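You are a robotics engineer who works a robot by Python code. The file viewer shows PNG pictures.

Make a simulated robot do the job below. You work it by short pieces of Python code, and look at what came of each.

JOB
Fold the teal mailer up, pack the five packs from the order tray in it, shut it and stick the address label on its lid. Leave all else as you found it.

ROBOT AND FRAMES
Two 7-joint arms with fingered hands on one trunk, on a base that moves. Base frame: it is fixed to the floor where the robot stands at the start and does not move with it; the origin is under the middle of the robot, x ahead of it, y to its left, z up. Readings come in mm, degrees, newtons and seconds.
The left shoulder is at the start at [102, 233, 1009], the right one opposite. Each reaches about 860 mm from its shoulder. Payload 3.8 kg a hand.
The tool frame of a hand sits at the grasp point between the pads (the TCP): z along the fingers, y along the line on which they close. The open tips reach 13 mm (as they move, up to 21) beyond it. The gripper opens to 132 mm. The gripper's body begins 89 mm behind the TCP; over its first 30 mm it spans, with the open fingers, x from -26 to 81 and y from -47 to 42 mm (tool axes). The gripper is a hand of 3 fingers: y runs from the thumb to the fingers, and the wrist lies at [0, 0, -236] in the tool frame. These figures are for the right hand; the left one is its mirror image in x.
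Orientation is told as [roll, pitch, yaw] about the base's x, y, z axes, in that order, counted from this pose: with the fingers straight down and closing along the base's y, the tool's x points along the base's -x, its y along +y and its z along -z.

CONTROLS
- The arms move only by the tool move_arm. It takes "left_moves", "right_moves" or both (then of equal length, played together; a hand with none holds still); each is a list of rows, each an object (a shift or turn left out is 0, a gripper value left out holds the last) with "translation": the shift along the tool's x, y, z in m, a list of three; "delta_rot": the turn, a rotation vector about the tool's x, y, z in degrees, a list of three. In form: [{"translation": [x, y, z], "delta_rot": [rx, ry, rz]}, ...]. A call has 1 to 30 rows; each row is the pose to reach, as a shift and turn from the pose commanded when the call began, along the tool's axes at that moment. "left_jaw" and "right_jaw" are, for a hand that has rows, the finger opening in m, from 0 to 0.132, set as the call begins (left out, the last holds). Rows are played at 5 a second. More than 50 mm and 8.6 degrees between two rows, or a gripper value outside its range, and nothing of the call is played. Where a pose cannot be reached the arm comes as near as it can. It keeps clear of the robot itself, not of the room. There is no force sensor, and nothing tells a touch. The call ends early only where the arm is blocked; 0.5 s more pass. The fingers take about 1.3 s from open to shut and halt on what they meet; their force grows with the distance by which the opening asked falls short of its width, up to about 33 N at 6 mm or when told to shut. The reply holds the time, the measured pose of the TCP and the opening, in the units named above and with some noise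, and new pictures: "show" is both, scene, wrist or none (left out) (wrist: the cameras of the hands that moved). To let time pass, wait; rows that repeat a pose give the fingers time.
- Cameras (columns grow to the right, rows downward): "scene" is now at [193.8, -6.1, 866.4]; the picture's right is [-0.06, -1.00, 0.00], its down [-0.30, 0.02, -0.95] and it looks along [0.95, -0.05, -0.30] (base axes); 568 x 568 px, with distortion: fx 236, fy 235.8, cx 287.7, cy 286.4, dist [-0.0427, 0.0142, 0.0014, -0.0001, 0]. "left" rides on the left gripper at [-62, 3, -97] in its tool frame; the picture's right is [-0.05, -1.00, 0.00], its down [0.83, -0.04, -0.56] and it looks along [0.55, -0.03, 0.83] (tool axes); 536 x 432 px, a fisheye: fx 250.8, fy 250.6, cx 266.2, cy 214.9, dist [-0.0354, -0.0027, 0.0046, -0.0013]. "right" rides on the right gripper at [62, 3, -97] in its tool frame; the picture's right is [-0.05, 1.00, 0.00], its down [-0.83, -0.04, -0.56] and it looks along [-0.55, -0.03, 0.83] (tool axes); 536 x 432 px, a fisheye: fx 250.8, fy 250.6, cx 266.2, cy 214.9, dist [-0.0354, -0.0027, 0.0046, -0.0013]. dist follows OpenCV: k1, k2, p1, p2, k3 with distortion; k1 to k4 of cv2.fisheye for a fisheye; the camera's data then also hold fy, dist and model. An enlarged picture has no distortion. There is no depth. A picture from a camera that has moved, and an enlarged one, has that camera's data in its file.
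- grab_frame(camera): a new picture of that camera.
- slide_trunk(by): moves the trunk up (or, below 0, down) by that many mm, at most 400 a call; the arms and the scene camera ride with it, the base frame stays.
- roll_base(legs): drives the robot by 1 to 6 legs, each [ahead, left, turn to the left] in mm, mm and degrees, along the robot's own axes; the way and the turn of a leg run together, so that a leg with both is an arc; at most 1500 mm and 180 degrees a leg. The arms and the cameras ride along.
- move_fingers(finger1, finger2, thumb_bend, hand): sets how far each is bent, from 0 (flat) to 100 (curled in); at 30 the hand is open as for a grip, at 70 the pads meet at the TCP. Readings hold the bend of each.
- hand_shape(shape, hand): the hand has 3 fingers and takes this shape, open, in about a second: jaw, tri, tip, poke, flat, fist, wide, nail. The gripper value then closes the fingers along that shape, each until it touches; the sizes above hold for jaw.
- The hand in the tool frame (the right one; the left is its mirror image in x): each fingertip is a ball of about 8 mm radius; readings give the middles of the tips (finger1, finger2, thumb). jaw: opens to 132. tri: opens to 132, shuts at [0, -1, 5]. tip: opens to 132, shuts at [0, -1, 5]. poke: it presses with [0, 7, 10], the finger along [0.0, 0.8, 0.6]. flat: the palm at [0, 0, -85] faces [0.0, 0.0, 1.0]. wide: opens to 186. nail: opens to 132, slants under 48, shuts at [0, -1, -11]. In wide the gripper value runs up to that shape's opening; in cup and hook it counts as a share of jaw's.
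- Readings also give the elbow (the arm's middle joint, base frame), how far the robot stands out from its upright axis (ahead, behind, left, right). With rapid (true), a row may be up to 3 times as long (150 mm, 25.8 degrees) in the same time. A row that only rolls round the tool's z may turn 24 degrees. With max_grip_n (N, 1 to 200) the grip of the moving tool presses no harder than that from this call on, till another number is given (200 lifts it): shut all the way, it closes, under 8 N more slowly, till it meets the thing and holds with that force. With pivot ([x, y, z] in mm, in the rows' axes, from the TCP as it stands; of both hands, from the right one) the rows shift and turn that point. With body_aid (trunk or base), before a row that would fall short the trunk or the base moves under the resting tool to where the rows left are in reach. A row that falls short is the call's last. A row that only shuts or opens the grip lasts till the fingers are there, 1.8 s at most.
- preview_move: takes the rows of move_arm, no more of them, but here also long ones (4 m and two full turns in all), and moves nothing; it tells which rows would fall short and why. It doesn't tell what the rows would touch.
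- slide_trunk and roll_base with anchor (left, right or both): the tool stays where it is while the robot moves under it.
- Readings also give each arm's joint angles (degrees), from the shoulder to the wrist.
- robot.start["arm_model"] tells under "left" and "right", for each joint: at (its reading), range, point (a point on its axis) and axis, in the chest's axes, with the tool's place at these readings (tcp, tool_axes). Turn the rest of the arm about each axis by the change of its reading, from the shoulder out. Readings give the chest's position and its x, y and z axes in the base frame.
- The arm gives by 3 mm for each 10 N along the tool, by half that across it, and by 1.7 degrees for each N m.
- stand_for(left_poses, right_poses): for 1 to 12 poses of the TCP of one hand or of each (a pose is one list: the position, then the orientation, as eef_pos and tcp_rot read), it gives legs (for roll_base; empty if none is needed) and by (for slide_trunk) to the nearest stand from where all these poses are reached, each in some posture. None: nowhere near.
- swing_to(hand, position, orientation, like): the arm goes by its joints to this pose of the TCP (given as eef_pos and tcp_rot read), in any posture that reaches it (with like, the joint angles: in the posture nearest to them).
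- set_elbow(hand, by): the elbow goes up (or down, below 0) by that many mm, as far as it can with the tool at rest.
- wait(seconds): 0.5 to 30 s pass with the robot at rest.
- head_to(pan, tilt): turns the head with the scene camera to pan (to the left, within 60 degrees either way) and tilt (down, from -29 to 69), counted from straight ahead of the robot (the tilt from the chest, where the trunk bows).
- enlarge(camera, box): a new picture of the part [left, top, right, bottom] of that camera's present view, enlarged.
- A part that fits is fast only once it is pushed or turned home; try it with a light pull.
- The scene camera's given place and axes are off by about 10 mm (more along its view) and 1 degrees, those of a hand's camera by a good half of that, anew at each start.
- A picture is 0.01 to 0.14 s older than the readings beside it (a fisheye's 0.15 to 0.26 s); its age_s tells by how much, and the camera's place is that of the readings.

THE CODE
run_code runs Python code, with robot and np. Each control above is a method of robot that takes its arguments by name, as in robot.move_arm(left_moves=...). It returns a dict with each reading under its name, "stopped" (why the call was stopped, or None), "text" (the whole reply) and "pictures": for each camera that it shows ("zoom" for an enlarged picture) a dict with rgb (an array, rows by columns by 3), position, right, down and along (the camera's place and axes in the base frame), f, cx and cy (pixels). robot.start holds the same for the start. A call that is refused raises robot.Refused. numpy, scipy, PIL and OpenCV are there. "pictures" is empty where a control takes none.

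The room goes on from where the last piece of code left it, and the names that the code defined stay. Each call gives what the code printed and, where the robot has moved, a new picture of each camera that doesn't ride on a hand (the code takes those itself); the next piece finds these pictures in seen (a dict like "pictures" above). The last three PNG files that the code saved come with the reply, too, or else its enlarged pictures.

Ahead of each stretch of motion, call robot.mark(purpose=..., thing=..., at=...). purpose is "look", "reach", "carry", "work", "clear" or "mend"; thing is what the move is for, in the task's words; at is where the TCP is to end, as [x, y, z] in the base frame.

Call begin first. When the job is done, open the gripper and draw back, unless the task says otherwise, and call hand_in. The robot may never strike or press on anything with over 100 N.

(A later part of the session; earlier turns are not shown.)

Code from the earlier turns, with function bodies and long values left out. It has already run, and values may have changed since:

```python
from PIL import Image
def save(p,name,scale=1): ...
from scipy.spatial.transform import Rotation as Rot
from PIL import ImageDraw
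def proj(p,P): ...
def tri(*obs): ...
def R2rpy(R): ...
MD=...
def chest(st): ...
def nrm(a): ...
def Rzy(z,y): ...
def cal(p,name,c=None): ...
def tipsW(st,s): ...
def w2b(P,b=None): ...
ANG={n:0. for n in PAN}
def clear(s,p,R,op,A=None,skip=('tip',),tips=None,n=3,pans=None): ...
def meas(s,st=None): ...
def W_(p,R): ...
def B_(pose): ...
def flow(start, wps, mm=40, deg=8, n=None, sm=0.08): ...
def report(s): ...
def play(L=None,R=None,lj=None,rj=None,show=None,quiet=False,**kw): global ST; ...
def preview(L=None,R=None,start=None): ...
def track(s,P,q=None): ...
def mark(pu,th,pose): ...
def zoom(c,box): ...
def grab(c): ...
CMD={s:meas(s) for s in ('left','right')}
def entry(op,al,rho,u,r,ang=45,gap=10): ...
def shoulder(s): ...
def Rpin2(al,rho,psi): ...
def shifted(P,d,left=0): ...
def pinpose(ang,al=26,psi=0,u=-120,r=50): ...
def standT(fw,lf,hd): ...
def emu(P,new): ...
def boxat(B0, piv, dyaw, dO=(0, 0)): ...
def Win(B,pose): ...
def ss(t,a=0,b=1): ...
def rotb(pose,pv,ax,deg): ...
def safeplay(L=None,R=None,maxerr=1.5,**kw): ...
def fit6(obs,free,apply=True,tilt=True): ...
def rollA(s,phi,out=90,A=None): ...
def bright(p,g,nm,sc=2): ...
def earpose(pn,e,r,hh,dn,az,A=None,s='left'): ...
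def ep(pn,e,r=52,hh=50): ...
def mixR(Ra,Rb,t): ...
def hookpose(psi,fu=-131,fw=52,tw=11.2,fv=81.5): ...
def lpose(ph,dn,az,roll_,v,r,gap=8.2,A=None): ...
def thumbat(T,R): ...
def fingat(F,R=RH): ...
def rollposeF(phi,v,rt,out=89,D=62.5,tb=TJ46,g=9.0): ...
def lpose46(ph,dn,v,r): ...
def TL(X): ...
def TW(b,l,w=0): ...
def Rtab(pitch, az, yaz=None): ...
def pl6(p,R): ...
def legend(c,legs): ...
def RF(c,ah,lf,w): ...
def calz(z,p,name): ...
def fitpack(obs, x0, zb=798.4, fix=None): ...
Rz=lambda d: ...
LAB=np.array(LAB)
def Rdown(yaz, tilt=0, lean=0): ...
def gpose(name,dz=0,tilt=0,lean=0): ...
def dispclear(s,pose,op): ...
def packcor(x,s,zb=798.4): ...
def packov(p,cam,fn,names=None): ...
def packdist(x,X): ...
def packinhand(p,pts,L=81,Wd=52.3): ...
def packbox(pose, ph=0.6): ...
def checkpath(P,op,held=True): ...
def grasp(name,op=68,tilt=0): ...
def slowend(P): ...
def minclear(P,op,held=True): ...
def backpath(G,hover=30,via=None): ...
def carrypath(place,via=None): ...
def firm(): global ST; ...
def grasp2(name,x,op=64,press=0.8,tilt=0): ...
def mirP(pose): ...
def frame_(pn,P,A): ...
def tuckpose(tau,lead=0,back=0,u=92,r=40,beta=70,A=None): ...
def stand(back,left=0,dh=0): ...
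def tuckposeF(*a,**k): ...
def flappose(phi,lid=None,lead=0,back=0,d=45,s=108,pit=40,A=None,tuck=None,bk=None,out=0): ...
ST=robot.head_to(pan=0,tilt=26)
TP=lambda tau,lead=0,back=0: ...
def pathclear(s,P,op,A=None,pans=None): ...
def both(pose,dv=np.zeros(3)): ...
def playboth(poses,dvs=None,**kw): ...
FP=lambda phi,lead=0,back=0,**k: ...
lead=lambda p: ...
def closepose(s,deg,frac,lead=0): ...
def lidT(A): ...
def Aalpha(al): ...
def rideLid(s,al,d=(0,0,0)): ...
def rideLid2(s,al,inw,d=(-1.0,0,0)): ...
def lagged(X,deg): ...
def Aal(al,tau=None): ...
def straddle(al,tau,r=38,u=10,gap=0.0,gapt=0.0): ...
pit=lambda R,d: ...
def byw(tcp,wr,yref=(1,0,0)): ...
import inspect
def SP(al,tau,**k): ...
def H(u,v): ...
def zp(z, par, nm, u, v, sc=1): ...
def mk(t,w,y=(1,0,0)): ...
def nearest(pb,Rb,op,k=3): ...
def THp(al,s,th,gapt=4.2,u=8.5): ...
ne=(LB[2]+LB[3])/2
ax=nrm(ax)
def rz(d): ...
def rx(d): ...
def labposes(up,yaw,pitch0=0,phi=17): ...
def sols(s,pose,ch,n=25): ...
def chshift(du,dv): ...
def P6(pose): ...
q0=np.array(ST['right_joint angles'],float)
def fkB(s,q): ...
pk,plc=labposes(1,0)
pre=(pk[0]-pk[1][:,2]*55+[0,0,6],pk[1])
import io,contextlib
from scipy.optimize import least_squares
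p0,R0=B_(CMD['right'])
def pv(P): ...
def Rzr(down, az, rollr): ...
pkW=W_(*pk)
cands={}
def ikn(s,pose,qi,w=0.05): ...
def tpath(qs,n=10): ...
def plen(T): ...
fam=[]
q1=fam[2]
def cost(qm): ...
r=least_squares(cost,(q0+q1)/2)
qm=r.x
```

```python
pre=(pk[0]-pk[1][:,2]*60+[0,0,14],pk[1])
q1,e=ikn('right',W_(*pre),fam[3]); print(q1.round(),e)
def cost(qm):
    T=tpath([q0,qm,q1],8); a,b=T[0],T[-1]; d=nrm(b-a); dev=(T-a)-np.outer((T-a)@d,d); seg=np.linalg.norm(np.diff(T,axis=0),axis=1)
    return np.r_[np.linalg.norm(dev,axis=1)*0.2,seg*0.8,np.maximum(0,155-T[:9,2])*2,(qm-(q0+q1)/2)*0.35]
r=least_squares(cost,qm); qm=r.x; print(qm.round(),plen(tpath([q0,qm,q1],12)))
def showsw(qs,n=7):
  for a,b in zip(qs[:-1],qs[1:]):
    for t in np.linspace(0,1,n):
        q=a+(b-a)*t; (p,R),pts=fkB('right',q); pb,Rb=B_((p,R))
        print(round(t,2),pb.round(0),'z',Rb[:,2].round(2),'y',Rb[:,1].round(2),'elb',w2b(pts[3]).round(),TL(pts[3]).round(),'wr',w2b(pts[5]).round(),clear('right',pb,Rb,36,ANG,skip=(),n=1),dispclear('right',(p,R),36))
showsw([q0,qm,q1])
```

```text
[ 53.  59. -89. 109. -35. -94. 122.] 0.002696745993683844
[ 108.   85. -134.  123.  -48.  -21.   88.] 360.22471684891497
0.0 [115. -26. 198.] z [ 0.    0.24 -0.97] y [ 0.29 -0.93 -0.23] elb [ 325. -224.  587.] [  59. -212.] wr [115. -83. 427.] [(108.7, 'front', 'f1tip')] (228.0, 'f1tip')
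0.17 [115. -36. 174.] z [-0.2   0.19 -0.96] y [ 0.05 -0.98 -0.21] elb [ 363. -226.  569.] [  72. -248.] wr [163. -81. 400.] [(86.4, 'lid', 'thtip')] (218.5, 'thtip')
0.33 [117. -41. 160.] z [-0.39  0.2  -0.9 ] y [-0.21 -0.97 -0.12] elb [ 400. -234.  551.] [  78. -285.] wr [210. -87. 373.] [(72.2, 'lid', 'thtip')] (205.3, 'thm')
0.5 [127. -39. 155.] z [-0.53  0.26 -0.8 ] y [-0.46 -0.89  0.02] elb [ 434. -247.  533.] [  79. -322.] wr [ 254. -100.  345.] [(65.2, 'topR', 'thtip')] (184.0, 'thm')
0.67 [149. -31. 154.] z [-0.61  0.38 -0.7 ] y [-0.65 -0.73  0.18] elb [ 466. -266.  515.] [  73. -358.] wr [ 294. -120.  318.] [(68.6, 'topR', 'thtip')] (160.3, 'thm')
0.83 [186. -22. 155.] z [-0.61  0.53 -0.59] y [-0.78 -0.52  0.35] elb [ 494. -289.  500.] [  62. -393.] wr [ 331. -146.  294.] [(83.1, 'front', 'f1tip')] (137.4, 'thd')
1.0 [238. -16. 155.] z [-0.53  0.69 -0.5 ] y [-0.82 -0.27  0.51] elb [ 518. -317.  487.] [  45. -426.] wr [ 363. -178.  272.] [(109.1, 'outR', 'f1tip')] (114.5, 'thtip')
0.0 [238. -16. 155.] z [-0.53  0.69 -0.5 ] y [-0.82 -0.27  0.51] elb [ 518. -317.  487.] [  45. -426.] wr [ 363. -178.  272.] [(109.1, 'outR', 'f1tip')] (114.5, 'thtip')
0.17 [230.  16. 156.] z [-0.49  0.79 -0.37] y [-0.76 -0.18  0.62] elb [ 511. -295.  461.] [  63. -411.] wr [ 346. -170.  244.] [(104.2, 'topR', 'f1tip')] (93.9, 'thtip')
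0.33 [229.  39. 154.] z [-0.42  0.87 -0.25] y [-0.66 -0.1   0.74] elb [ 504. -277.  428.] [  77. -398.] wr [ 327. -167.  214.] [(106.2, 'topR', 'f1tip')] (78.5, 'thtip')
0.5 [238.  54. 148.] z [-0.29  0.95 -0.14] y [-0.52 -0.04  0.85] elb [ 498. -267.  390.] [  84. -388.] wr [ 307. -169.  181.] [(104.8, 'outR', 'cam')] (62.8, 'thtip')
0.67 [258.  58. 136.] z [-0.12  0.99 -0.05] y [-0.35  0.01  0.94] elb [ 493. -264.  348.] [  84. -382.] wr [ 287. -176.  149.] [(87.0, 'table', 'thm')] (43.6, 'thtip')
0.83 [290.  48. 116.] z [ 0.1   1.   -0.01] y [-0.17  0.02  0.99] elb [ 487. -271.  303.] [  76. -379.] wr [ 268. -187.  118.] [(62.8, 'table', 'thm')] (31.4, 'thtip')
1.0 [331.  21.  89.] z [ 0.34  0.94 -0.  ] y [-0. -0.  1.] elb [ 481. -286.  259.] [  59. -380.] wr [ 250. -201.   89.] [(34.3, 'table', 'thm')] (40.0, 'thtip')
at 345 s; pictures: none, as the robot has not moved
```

```python
pre=(pk[0]-pk[1][:,2]*68+[0,0,14],pk[1])
q1,e=ikn('right',W_(*pre),q1)
def swing(s,pose,like):
    global ST
    r=robot.swing_to(hand=s,position=[float(x) for x in pose[0]],orientation=[float(x) for x in R2rpy(pose[1])],like=[float(x) for x in like])
    ST.update(r); CMD[s]=pose; print(r['stopped']); report(s); print(w2b(np.array(ST[s+'_elbow'])).round(),ST['t'])
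    return r
mark('reach','address label',W_(*pre))
mid=fkB('right',qm)[0]
r=swing('right',mid,qm)
qn=np.array(ST['right_joint angles'],float); ch=chest(ST); print(qn-qm)
showsw([qn,q1])
```

```text
None
  right tcp [236.8 -14.5 154.9] off [-0.8  1.3 -0.3] rot off [ 0.1  0.1 -0. ] grip 35.5 q [103, 87, -127, 124, -44, -19, 83] tips [[210.3, -26.5, 157.2], [214.4, -10.6, 174.8], [257.1, -4.6, 138.6]]
[ 527. -324.  479.] 347.8
[-5.25480293  2.0661657   6.858626    0.24868086  4.01937482  2.06683753
 -5.74965116]
0.0 [238. -16. 155.] z [-0.53  0.69 -0.49] y [-0.82 -0.27  0.51] elb [ 527. -325.  475.] [  40. -437.] wr [ 364. -179.  271.] [(109.3, 'outR', 'f1tip')] (114.7, 'thtip')
0.17 [234.  15. 153.] z [-0.48  0.79 -0.38] y [-0.77 -0.17  0.62] elb [ 519. -303.  450.] [  58. -421.] wr [ 347. -173.  243.] [(104.7, 'topR', 'f1tip')] (91.6, 'thtip')
0.33 [236.  37. 150.] z [-0.39  0.88 -0.26] y [-0.67 -0.08  0.73] elb [ 512. -285.  419.] [  72. -408.] wr [ 329. -171.  212.] [(106.9, 'topR', 'f1tip')] (73.8, 'thtip')
0.5 [245.  50. 143.] z [-0.27  0.95 -0.16] y [-0.53 -0.01  0.85] elb [ 504. -274.  383.] [  79. -397.] wr [ 308. -174.  180.] [(101.8, 'table', 'thm')] (57.5, 'thtip')
0.67 [264.  52. 130.] z [-0.1   0.99 -0.07] y [-0.36  0.03  0.93] elb [ 497. -271.  342.] [  80. -389.] wr [ 288. -182.  148.] [(82.1, 'table', 'thm')] (42.2, 'thtip')
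0.83 [293.  41. 112.] z [ 0.11  0.99 -0.02] y [-0.17  0.04  0.98] elb [ 489. -276.  299.] [  73. -384.] wr [ 267. -194.  117.] [(58.9, 'table', 'thm')] (36.4, 'thtip')
1.0 [328.  13.  87.] z [ 0.34  0.94 -0.  ] y [-0.  0.  1.] elb [ 481. -289.  257.] [  57. -381.] wr [ 248. -209.   87.] [(32.5, 'table', 'thm')] (49.1, 'thtip')
at 348 s; pictures: scene
```

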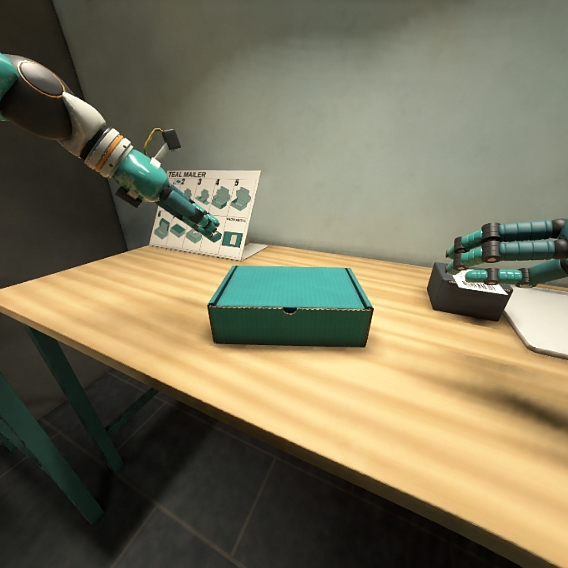

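```python
r=swing('right',W_(*pre),q1)
ps=grab('scene'); pr=grab('right'); pl=grab('left')
def labov(p,cam,Lw,name,sc=2,gain=1):
    im=Image.fromarray(np.clip(p['rgb']*float(gain),0,255).astype(np.uint8)); im=im.resize((im.width*sc,im.height*sc),Image.LANCZOS); d=ImageDraw.Draw(im)
    c=cal(p,cam); Lw=np.array(Lw,float)
    X=np.concatenate([np.linspace(a,b,12) for a,b in zip(Lw,np.roll(Lw,-1,0))]); uv=(proj(c,X)+0.5)*sc-0.5
    d.line([tuple(x) for x in uv],fill=(255,0,0)); im.save(name)
labov(pr,'right',LAB,'r.png'); labov(ps,'scene',LAB,'s.png'); labov(pl,'left',LAB,'l.png')
```

```text
None
  right tcp [328.1  12.9  89.2] off [-0.4 -0.9  0.6] rot off [-0.1 -0.2 -0.1] grip 35.5 q [50, 58, -86, 110, -36, -94, 120] tips [[318.1, 21.5, 115.2], [340.7, 13.4, 116.5], [329.2, 16.8, 61.6]]
[ 481. -295.  254.] 350.2
at 350 s; pictures: scene, r.png, s.png, l.png
```

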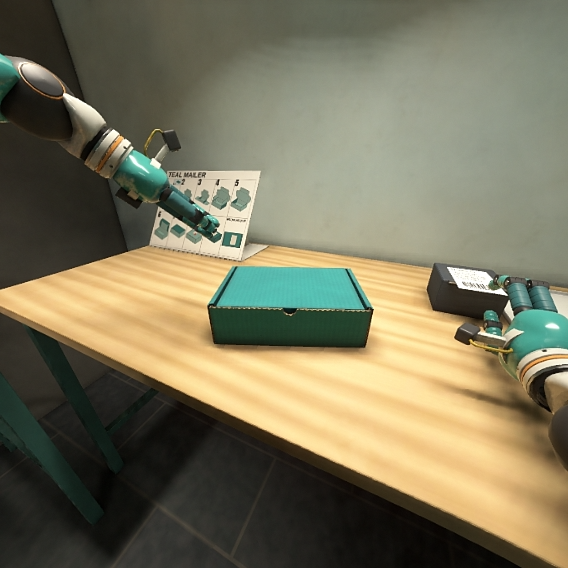

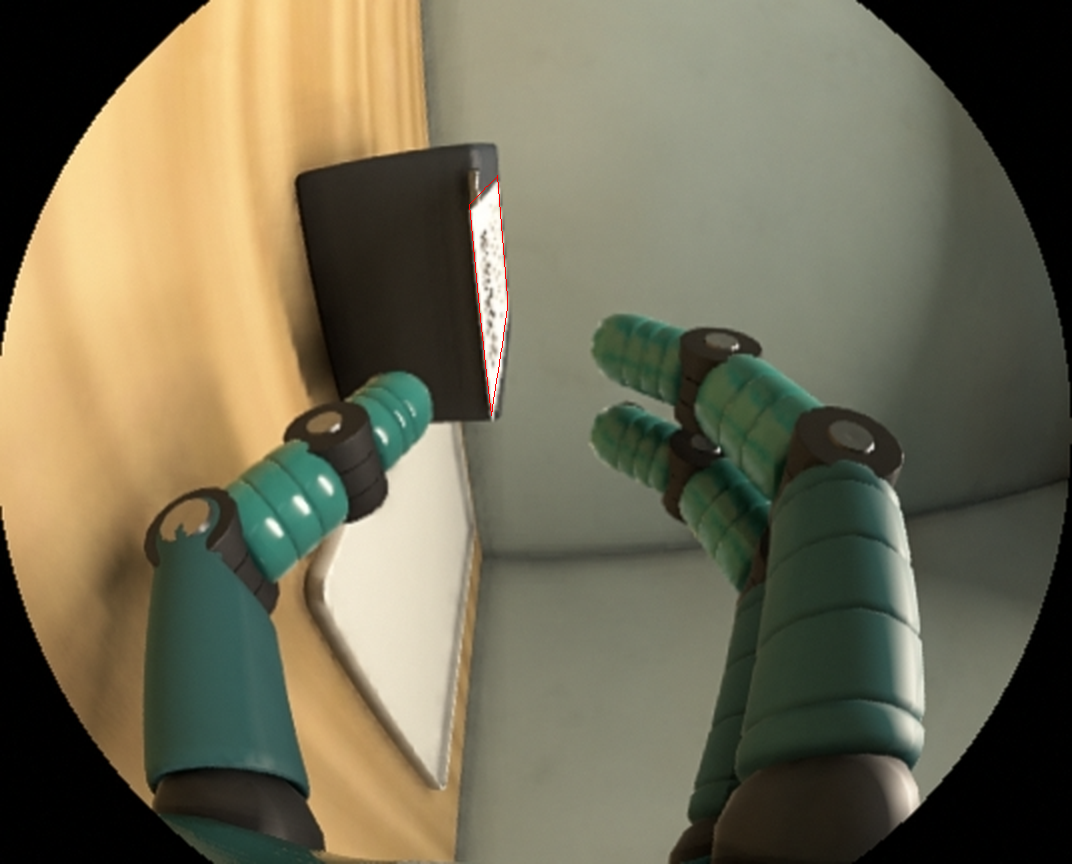

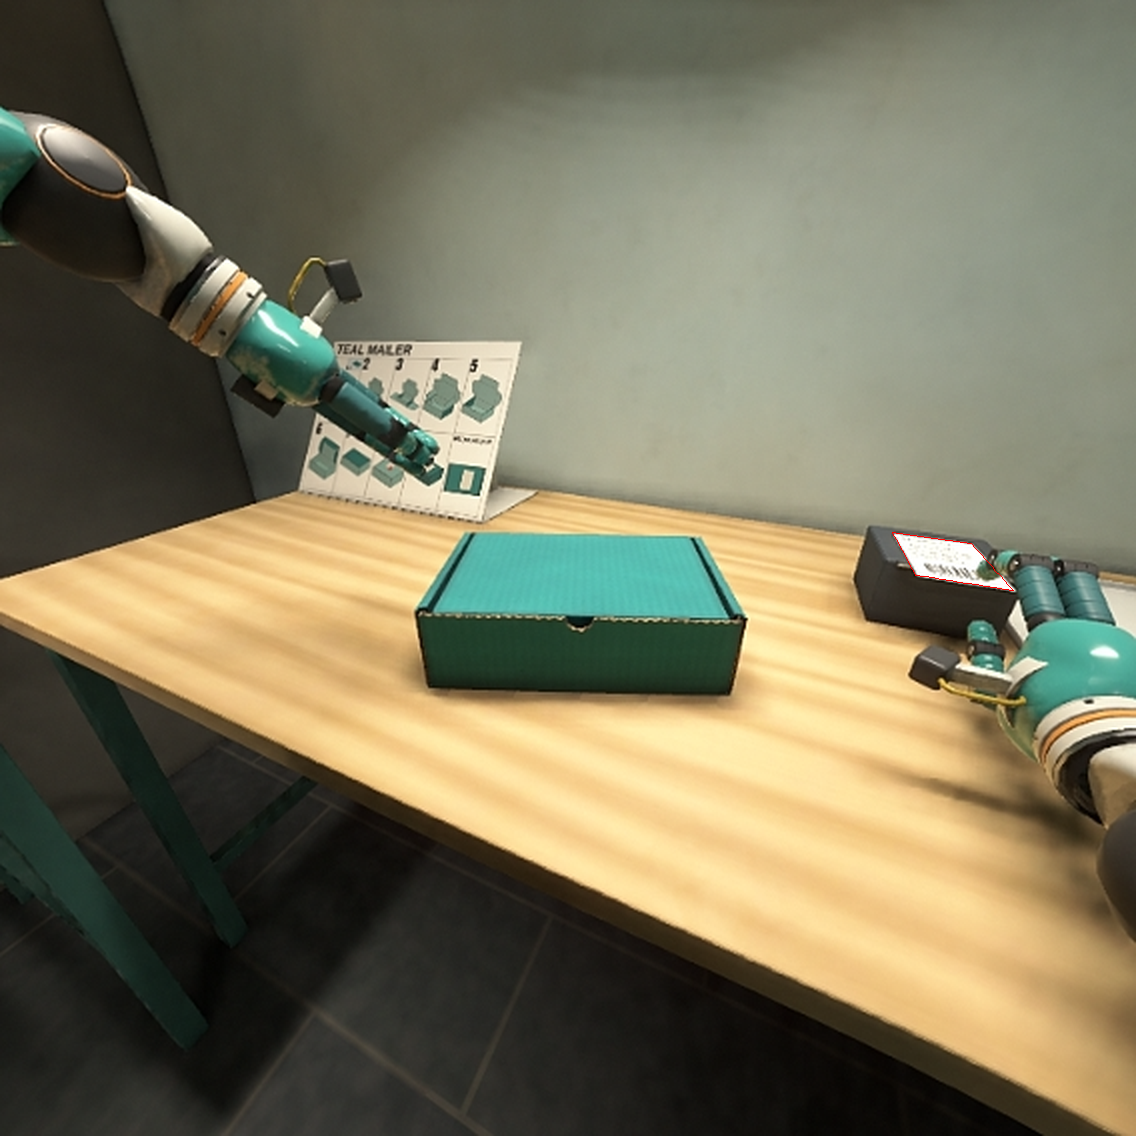

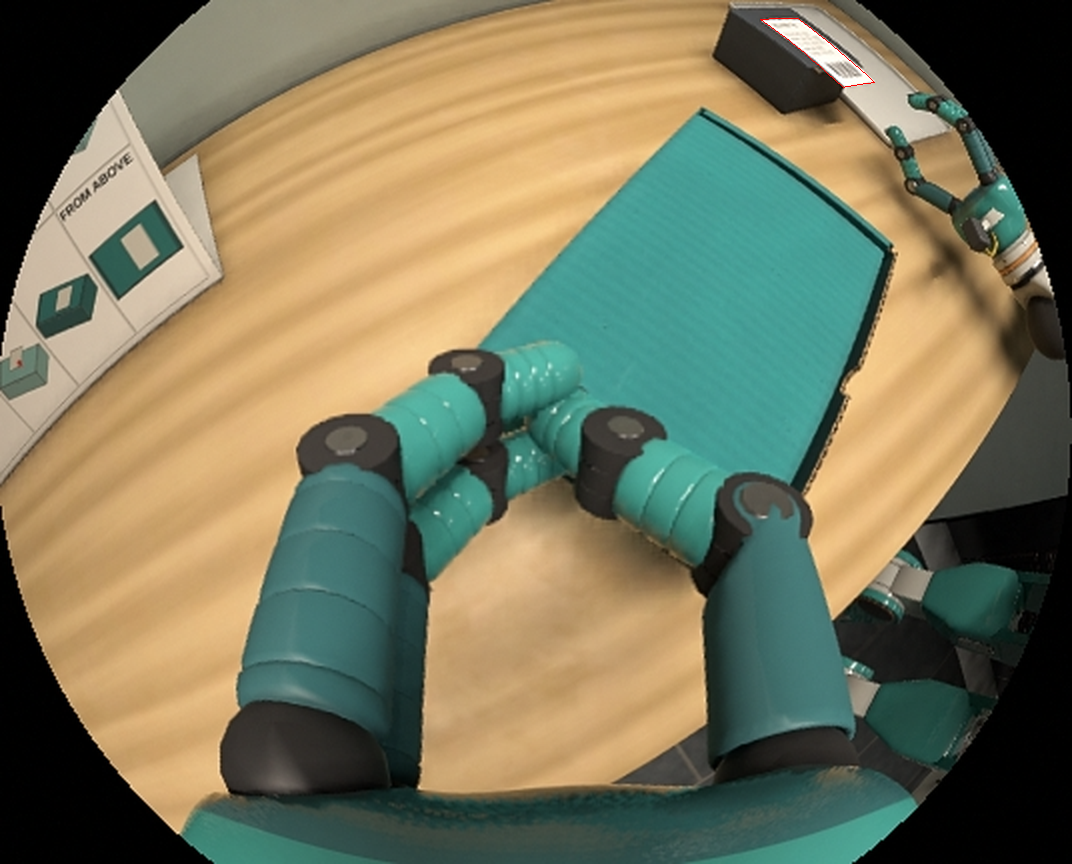

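```python
z1=zoom('right',[205,60,285,140]); z2=zoom('left',[385,10,445,60]); z3=zoom('scene',[435,265,485,305])
bright(z1,1.6,'a.png',1.5); bright(z2,1.6,'b.png',1.5); bright(z3,1.6,'c.png',1.5)
```

```text
Traceback (most recent call last):
  File "code278", line 2, in <module>
    bright(z1,1.6,'a.png',1.5); bright(z2,1.6,'b.png',1.5); bright(z3,1.6,'c.png',1.5)
    ~~~~~~^^^^^^^^^^^^^^^^^^^^
  File "code110", line 10, in bright
    a=np.clip(255*(p['rgb'].astype(float)/255*g)**0.8,0,255).astype(np.uint8); im=Image.fromarray(a); im.resize((im.width*sc,im.height*sc),Image.LANCZOS).save(nm)
                                                                                                      ~~~~~~~~~^^^^^^^^^^^^^^^^^^^^^^^^^^^^^^^^^^^^^^^^^^
TypeError: 'float' object cannot be interpreted as an integer
at 350 s; pictures: 725_zoom.png, 726_zoom.png, 727_zoom.png
```

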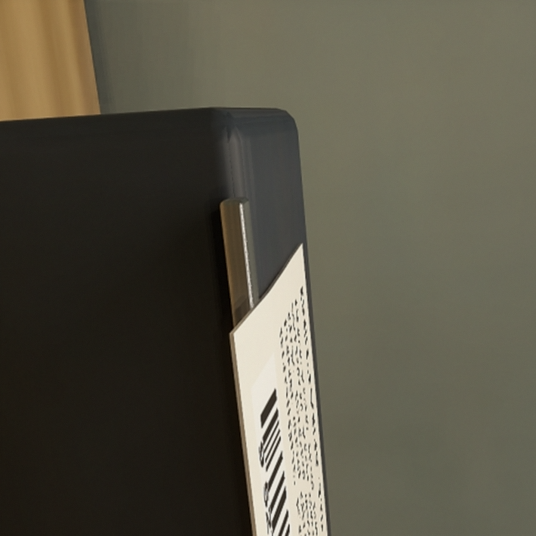

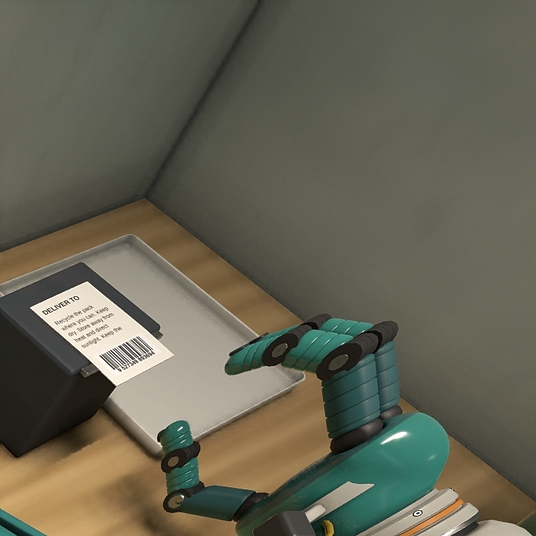

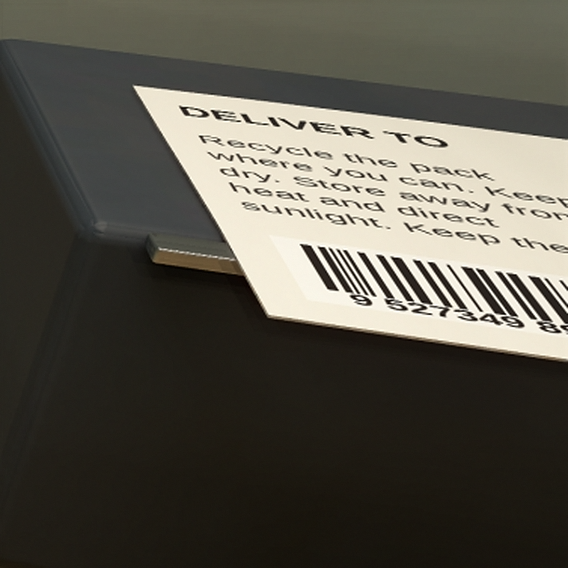

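```python
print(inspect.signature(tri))
c1=calz(z1,pr,'right'); c3=calz(z3,ps,'scene')
def tri2(obs):
    A=np.zeros((3,3)); b=np.zeros(3); L=[]
    for c,(u,v) in obs:
        d=nrm(np.array(c['along'])+(u-c['cx'])/c['f']*np.array(c['right'])+(v-c['cy'])/c['f']*np.array(c['down'])); o=np.array(c['position']); M=np.eye(3)-np.outer(d,d); A+=M; b+=M@o; L.append((o,M))
    X=np.linalg.solve(A,b); return X,[round(float(np.linalg.norm(M@(X-o))),1) for o,M in L]
Rl=np.c_[np.cross(ax,[0,0,1.]),ax,[0,0,1.]]
def LF(X): return (w2b(X)-ne)@Rl
for nm,a,b in [('near-left',(231,333),(269,318)),('far-left',(302,243),(133,86)),('bar top',(243,202),(154,248)),('bar bot',(221,203),(150,262))]:
    X,e=tri2([(c1,a),(c3,b)]); print(nm,LF(X).round(1),e)
print(LF(meas('right')[0]).round(1))
z4=zoom('right',[210,150,290,230]); save(z4,'a.png',1.5)
z5=zoom('right',[130,60,290,220]); bright(z5,2.5,'b.png',2)
```

```text
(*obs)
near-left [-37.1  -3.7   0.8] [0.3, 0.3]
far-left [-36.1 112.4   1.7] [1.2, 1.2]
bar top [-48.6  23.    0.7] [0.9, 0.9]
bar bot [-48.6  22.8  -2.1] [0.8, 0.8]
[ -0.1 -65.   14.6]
at 350 s; pictures: a.png, b.png
```

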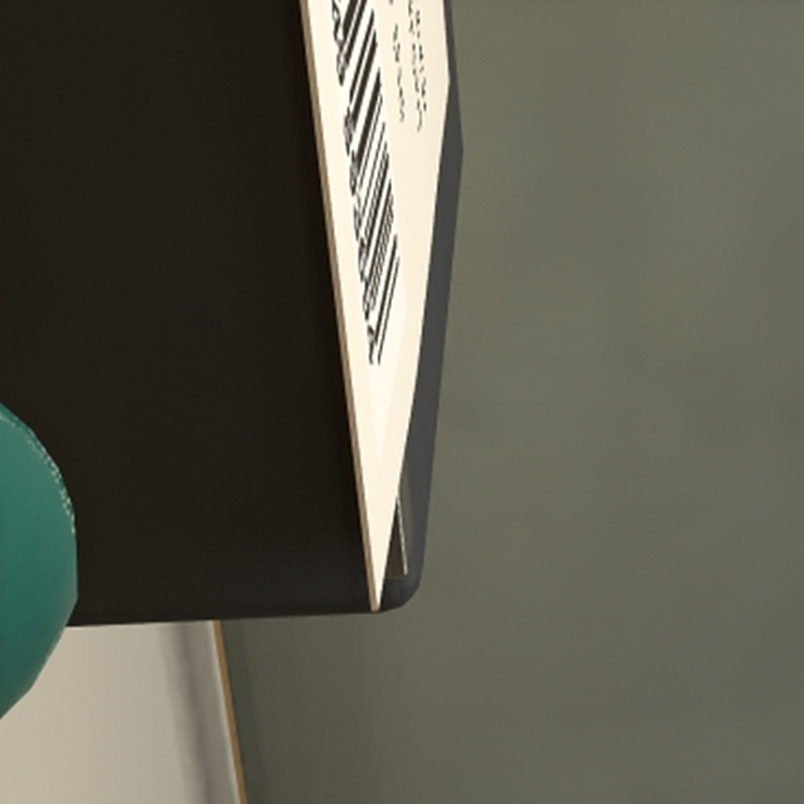

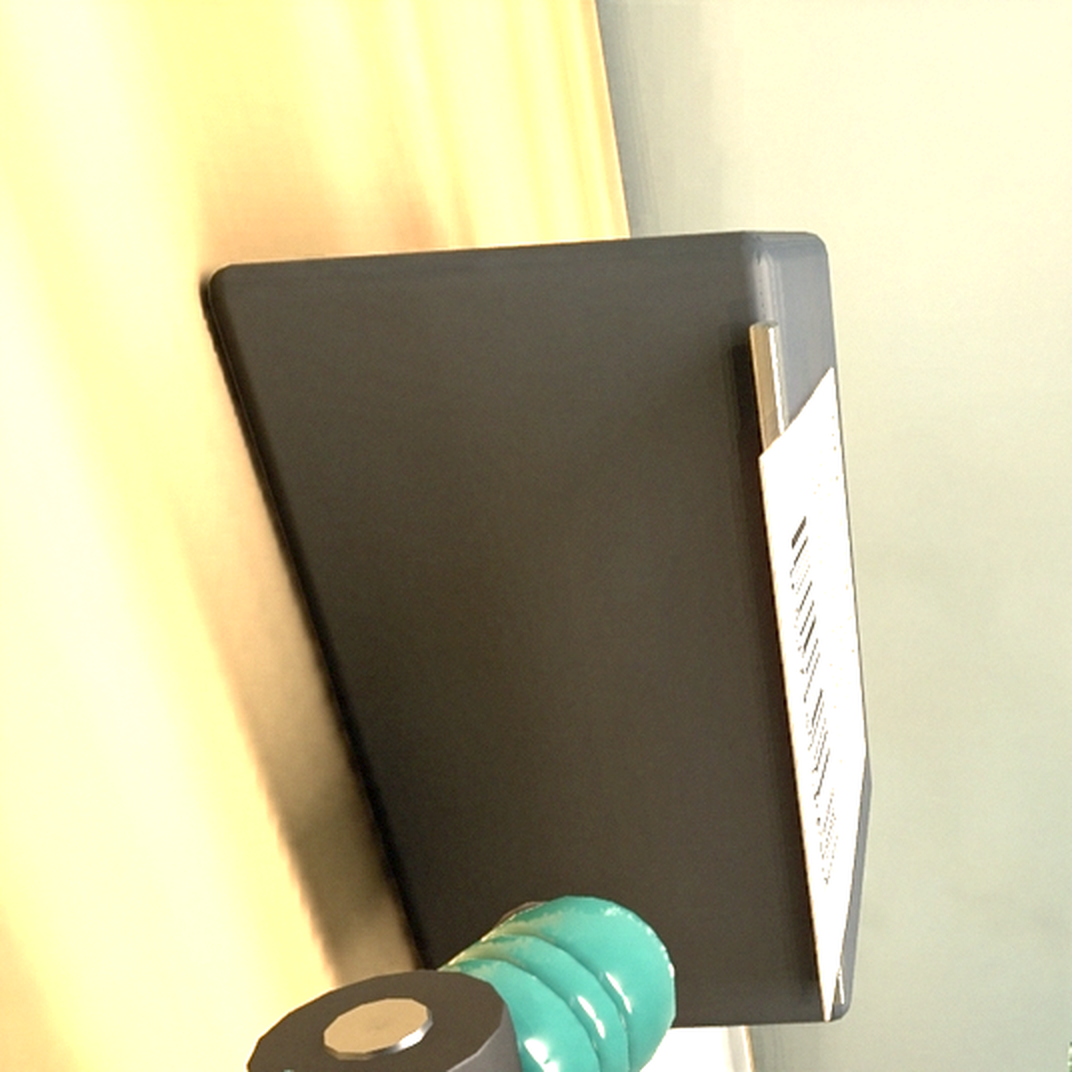

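```python
Rh=pk[1]
def LP(x,s,w,R=None):
    # ball-centre midpoint at label coords (x,s,w)
    R=Rh if R is None else R
    return W_(ne+Rl@np.array([x,s,w],float)-R[:,2]*4.8+R[:,1]*0.5,R)
pick=LP(0.8,8.5,0.8)
P=flow(CMD['right'],[LP(0.8,-25,3),pick],mm=14,deg=5); print(len(P)); preview(R=P)
mark('reach','address label',pick)
play(R=P,rj=30)
print([LF(x).round(1) for x in np.array(ST['right_fingertips'])], w2b(np.array(ST['right_elbow'])).round())
ps=grab('scene'); pr=grab('right')
z1=zoom('right',[190,130,330,290]); save(z1,'a.png',2); z2=zoom('left',[385,10,445,60]); save(z2,'b.png',2); save(ps,'s.png',2)
```

```text
5
every row is in reach
right fingertips at the last pose, as now bent (base frame): [[701.0, -380.0, 898.0], [694.0, -402.0, 898.0], [697.0, -391.0, 845.0]]
  right tcp [351.9  77.8  76.5] off [-0.4  0.7  0.5] rot off [-0.  -0.3 -0.1] grip 29.4 q [52, 56, -83, 96, -34, -83, 123] tips [[342.6, 85.9, 99.3], [364.6, 78.5, 98.7], [353.2, 81.0, 52.3]]
[array([-176.3, -772.8, -866.6]), array([-168.2, -794.5, -866. ]), array([-128. , -768.8, -867.6])] [ 469. -286.  252.]
at 352 s; pictures: scene, a.png, b.png, s.png
```

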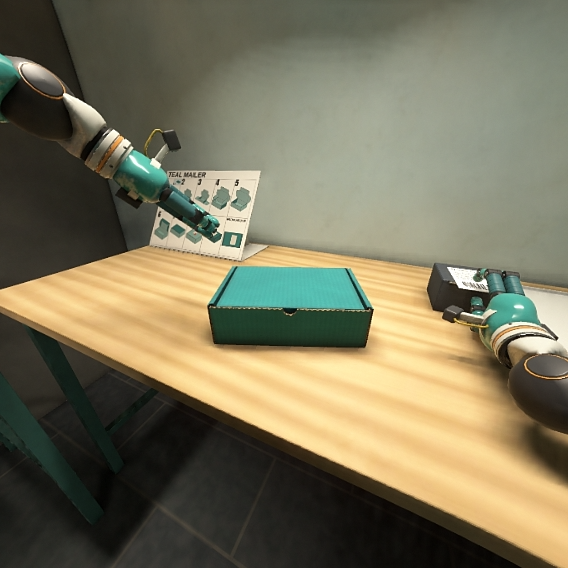

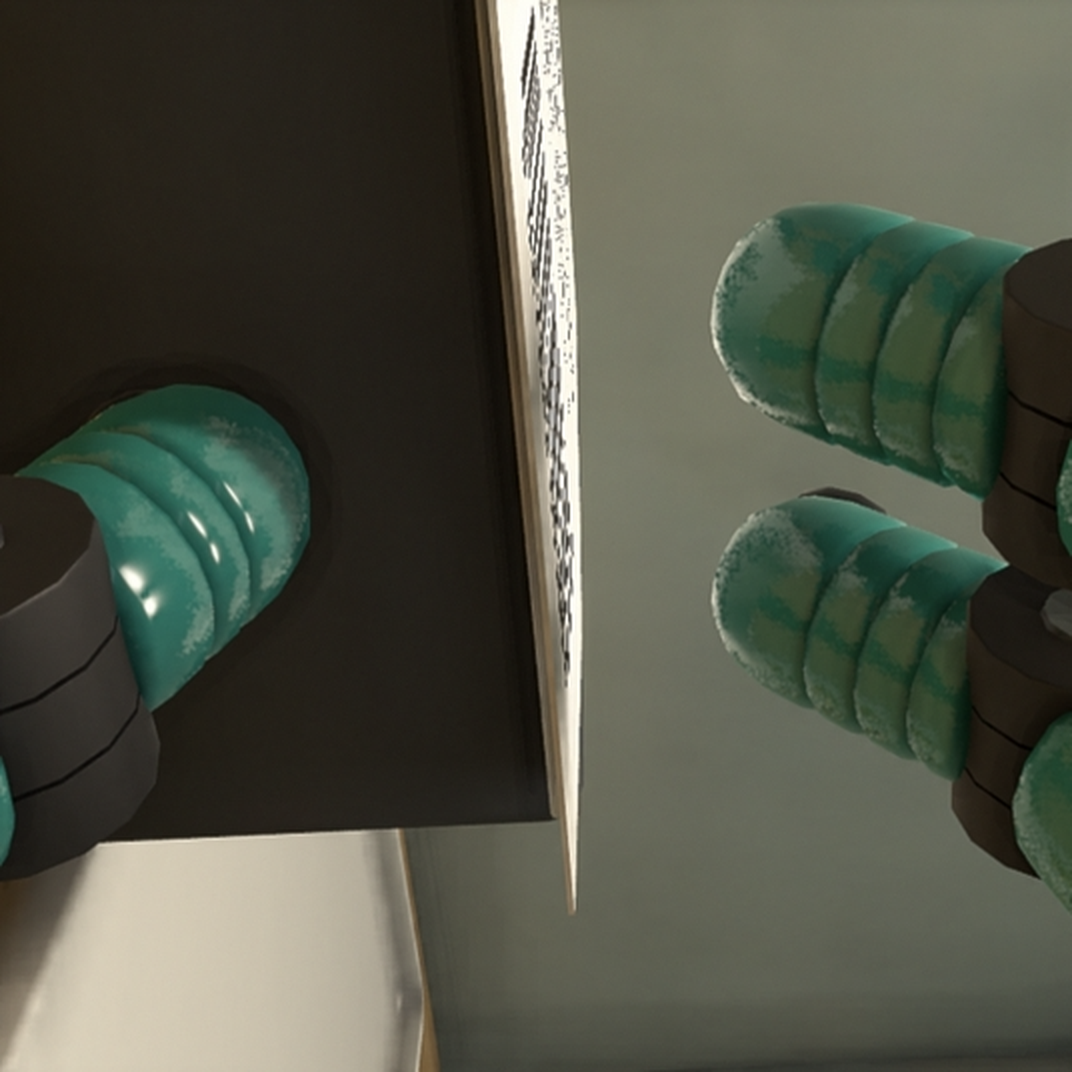

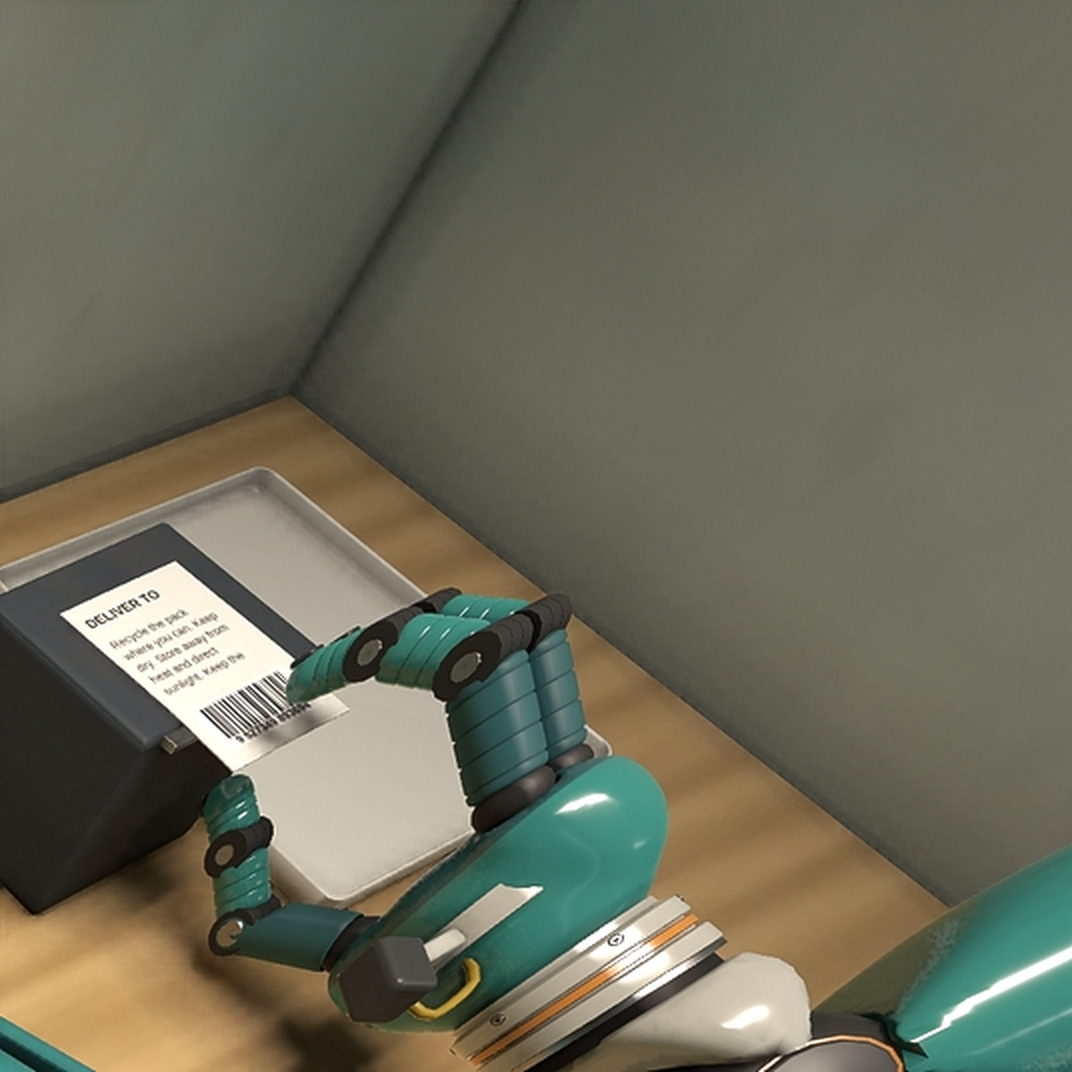

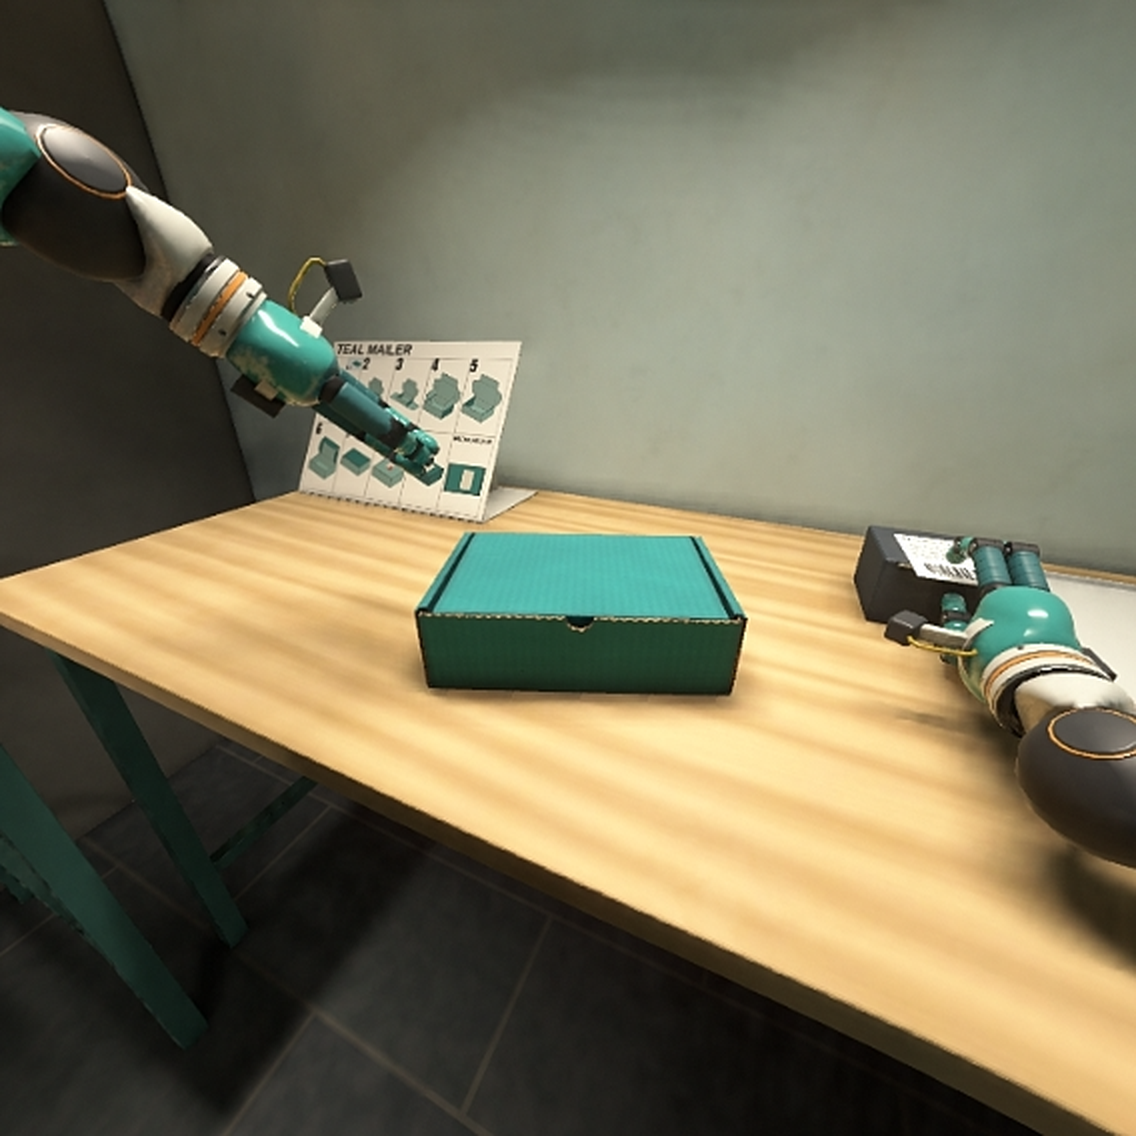

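```python
pl=grab('left')
c1=calz(z1,pr,'right'); c2=calz(z2,pl,'left')
X,e=tri2([(c1,(571/2-.25,912/2-.25)),(c2,(349/2-.25,711/2-.25))]); print(LF(X).round(1),e)
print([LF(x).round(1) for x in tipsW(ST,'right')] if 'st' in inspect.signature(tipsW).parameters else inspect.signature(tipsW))
# near-right corner from the right camera alone, given its lateral place
d=nrm(np.array(c1['along'])+(571/2-c1['cx'])/c1['f']*np.array(c1['right'])+(912/2-c1['cy'])/c1['f']*np.array(c1['down'])); o=np.array(c1['position'])
for xx in (38,39.5,41):
    t=(xx-LF(o)[0])/(LF(o+d)[0]-LF(o)[0]); print(LF(o+t*d).round(1))
```

```text
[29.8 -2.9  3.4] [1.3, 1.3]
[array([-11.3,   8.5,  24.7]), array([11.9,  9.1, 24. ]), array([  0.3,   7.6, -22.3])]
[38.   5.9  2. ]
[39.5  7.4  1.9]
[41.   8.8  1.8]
at 352 s; pictures: none, as the robot has not moved
```

```python
z6=zoom('right',[215,85,295,165]); save(z6,'a.png',2)
z7=zoom('scene',[440,262,500,302]); save(z7,'b.png',2)
labov(pr,'right',LAB,'r.png')
print(z4['position'],z1['position'])
```

```text
[ 556.3 -276.3  887.1] [ 621.4 -297.2  875. ]
at 352 s; pictures: a.png, b.png, r.png
```

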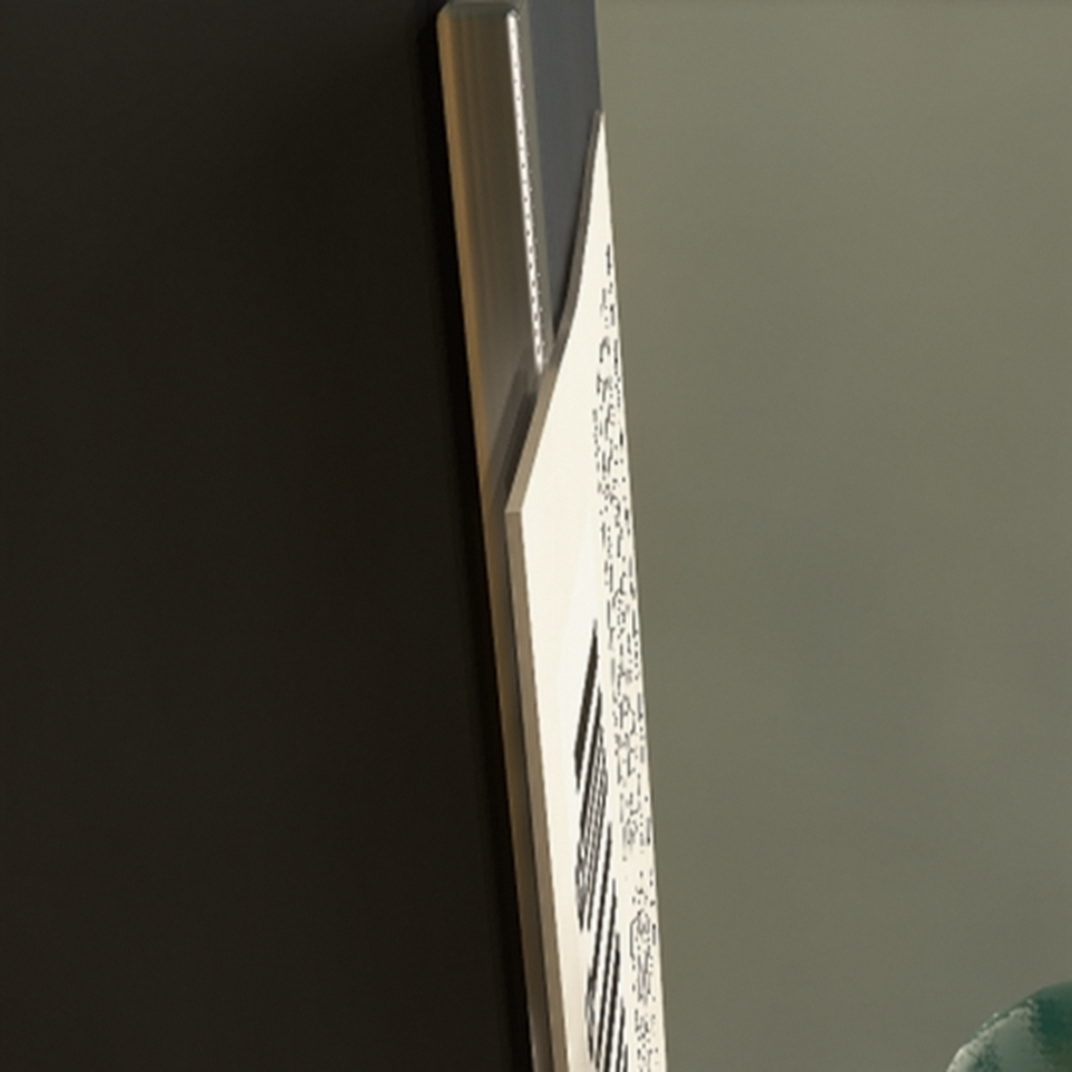

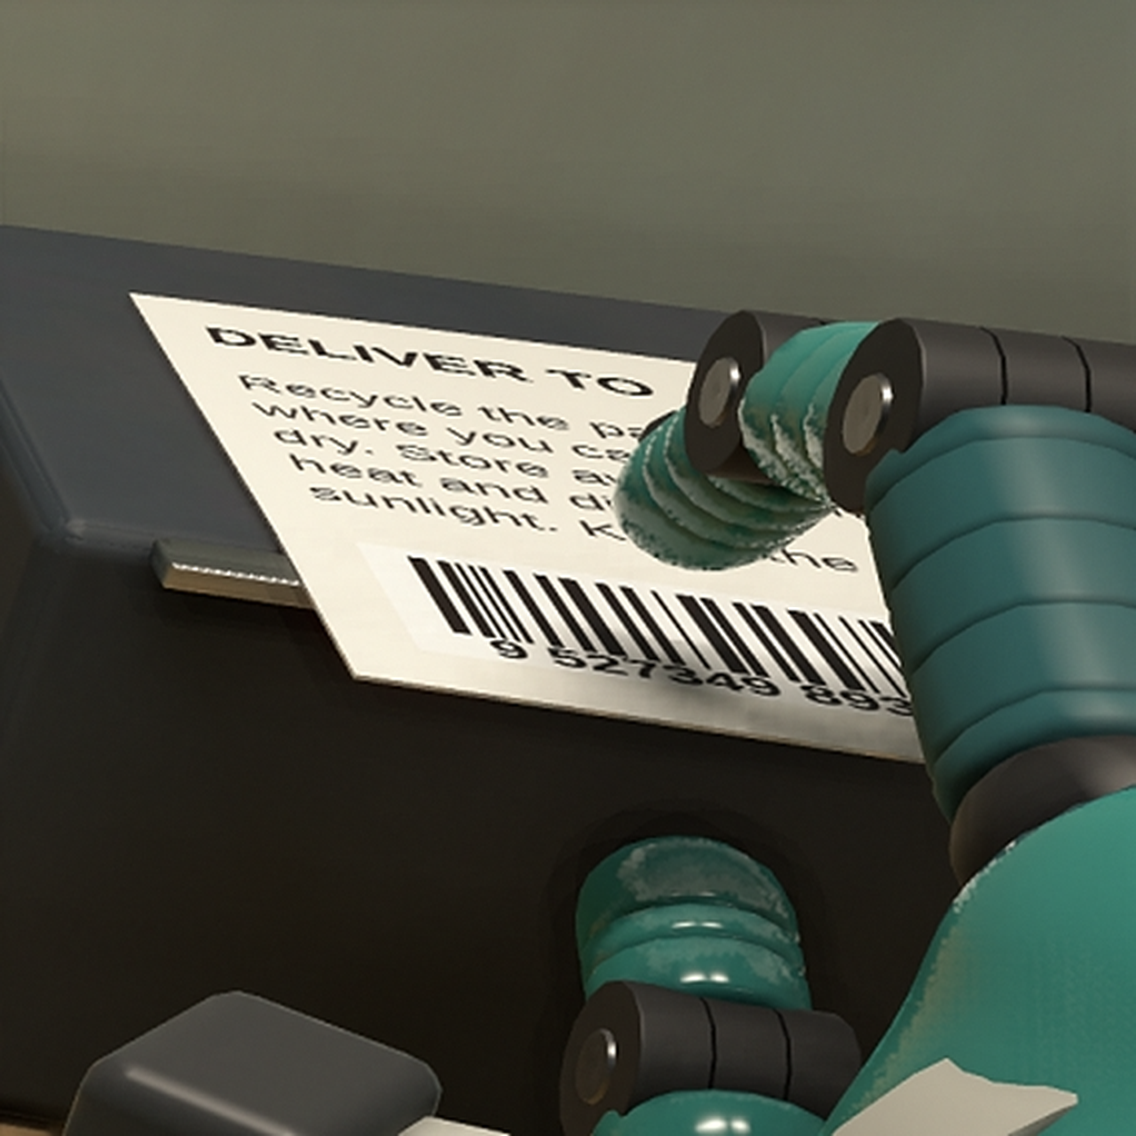

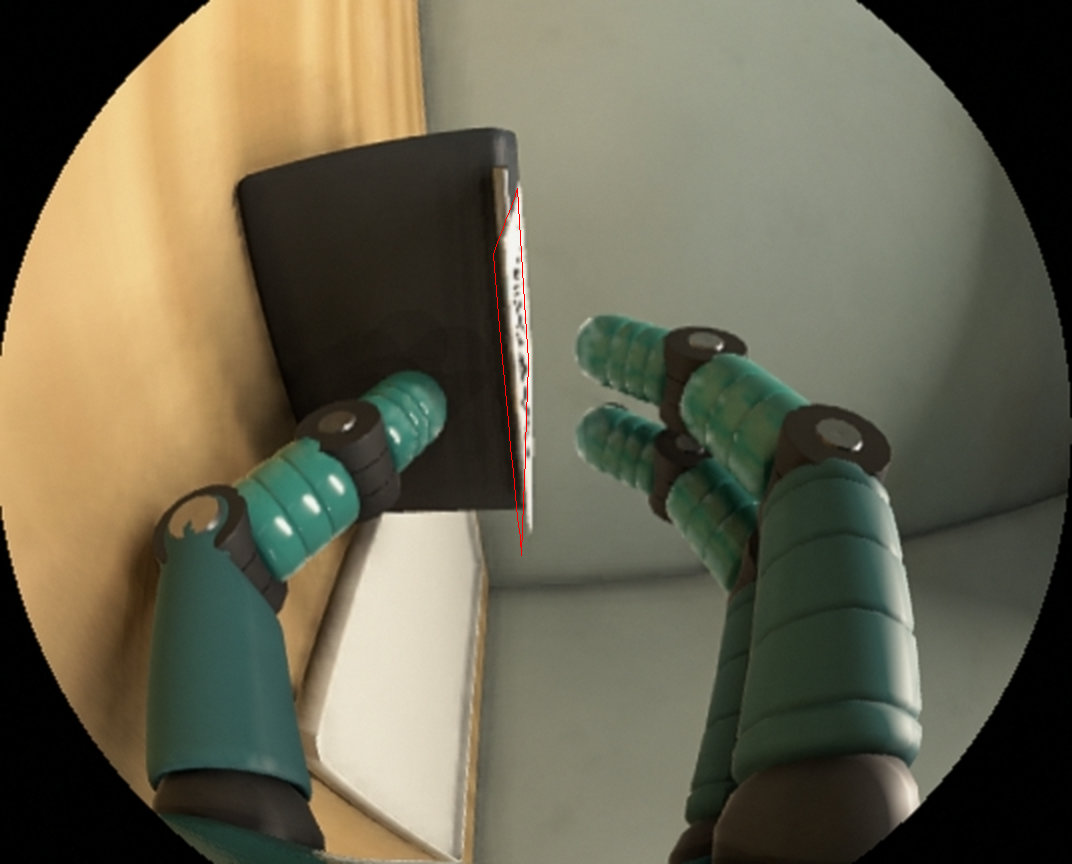

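```python
c6=calz(z6,pr,'right'); c7=calz(z7,ps,'scene')
def q_(u,v,s): return ((u+.5)/s-.5,(v+.5)/s-.5)
X,e=tri2([(c6,q_(519,512,2)),(c7,q_(356,677,2))]); print('near-left R+S',LF(X).round(1),e)
X,e=tri2([(c6,q_(519,512,2)),(c7,q_(356,677,2)),(c2,q_(237,771,2))]); print('near-left R+S+L',LF(X).round(1),e)
X,e=tri2([(c6,q_(514,10,2)),(c7,q_(166,566,2))]); print('bar top R+S',LF(X).round(1),e)
X,e=tri2([(c6,q_(602,110,2)),(c7,q_(129,293,2))]); print('far-left R+S',LF(X).round(1),e)
X,e=tri2([(c1,q_(240,468,2)),(c7,q_(690,915,2))]); print('thumb ball R+S',LF(X).round(1),e)
X,e=tri2([(c1,q_(820,310,2)),(c7,q_(700,485,2))]); print('finger ball R+S',LF(X).round(1),e)
# both near corners from the right camera alone, known width
def rayL(c,uv):
    d=nrm(np.array(c['along'])+(uv[0]-c['cx'])/c['f']*np.array(c['right'])+(uv[1]-c['cy'])/c['f']*np.array(c['down'])); o=np.array(c['position']); return LF(o),LF(o+d)-LF(o)
o1,d1=rayL(c6,q_(519,512,2)); o2,d2=rayL(c1,q_(573,912,2)); print(o1.round(1),d1[0]/d1[1],d2[0]/d2[1])
for Wd in (75,76.7):
    ds=Wd/(d2[0]/d2[1]-d1[0]/d1[1]); print(Wd,'s',o1[1]+ds,'xl',o1[0]+ds*d1[0]/d1[1],'w',o1[2]+ds*d1[2]/d1[1],o1[2]+ds*d2[2]/d2[1])
```

```text
near-left R+S [-41.9 -12.2   3.8] [1.8, 1.8]
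near-left R+S+L [-39.6  -3.5   2.4] [2.2, 2.5, 1.1]
bar top R+S [-52.7  12.3   3.4] [0.8, 0.8]
far-left R+S [-41.4 100.5   4.3] [1.4, 1.4]
thumb ball R+S [  0.6  12.7 -23.1] [4.0, 4.0]
finger ball R+S [-12.6   9.8  21.9] [1.6, 1.6]
[-59.3 -87.4   7.6] 0.20711162431852675 1.0414969518772819
75 s 2.466185984755839 xl -40.63867561770029 w 2.3721073424443198 2.3198529048407135
76.7 s 4.503613949811097 xl -40.2167006024257 w 2.252527732989914 2.1990888614672928
at 352 s; pictures: none, as the robot has not moved
```

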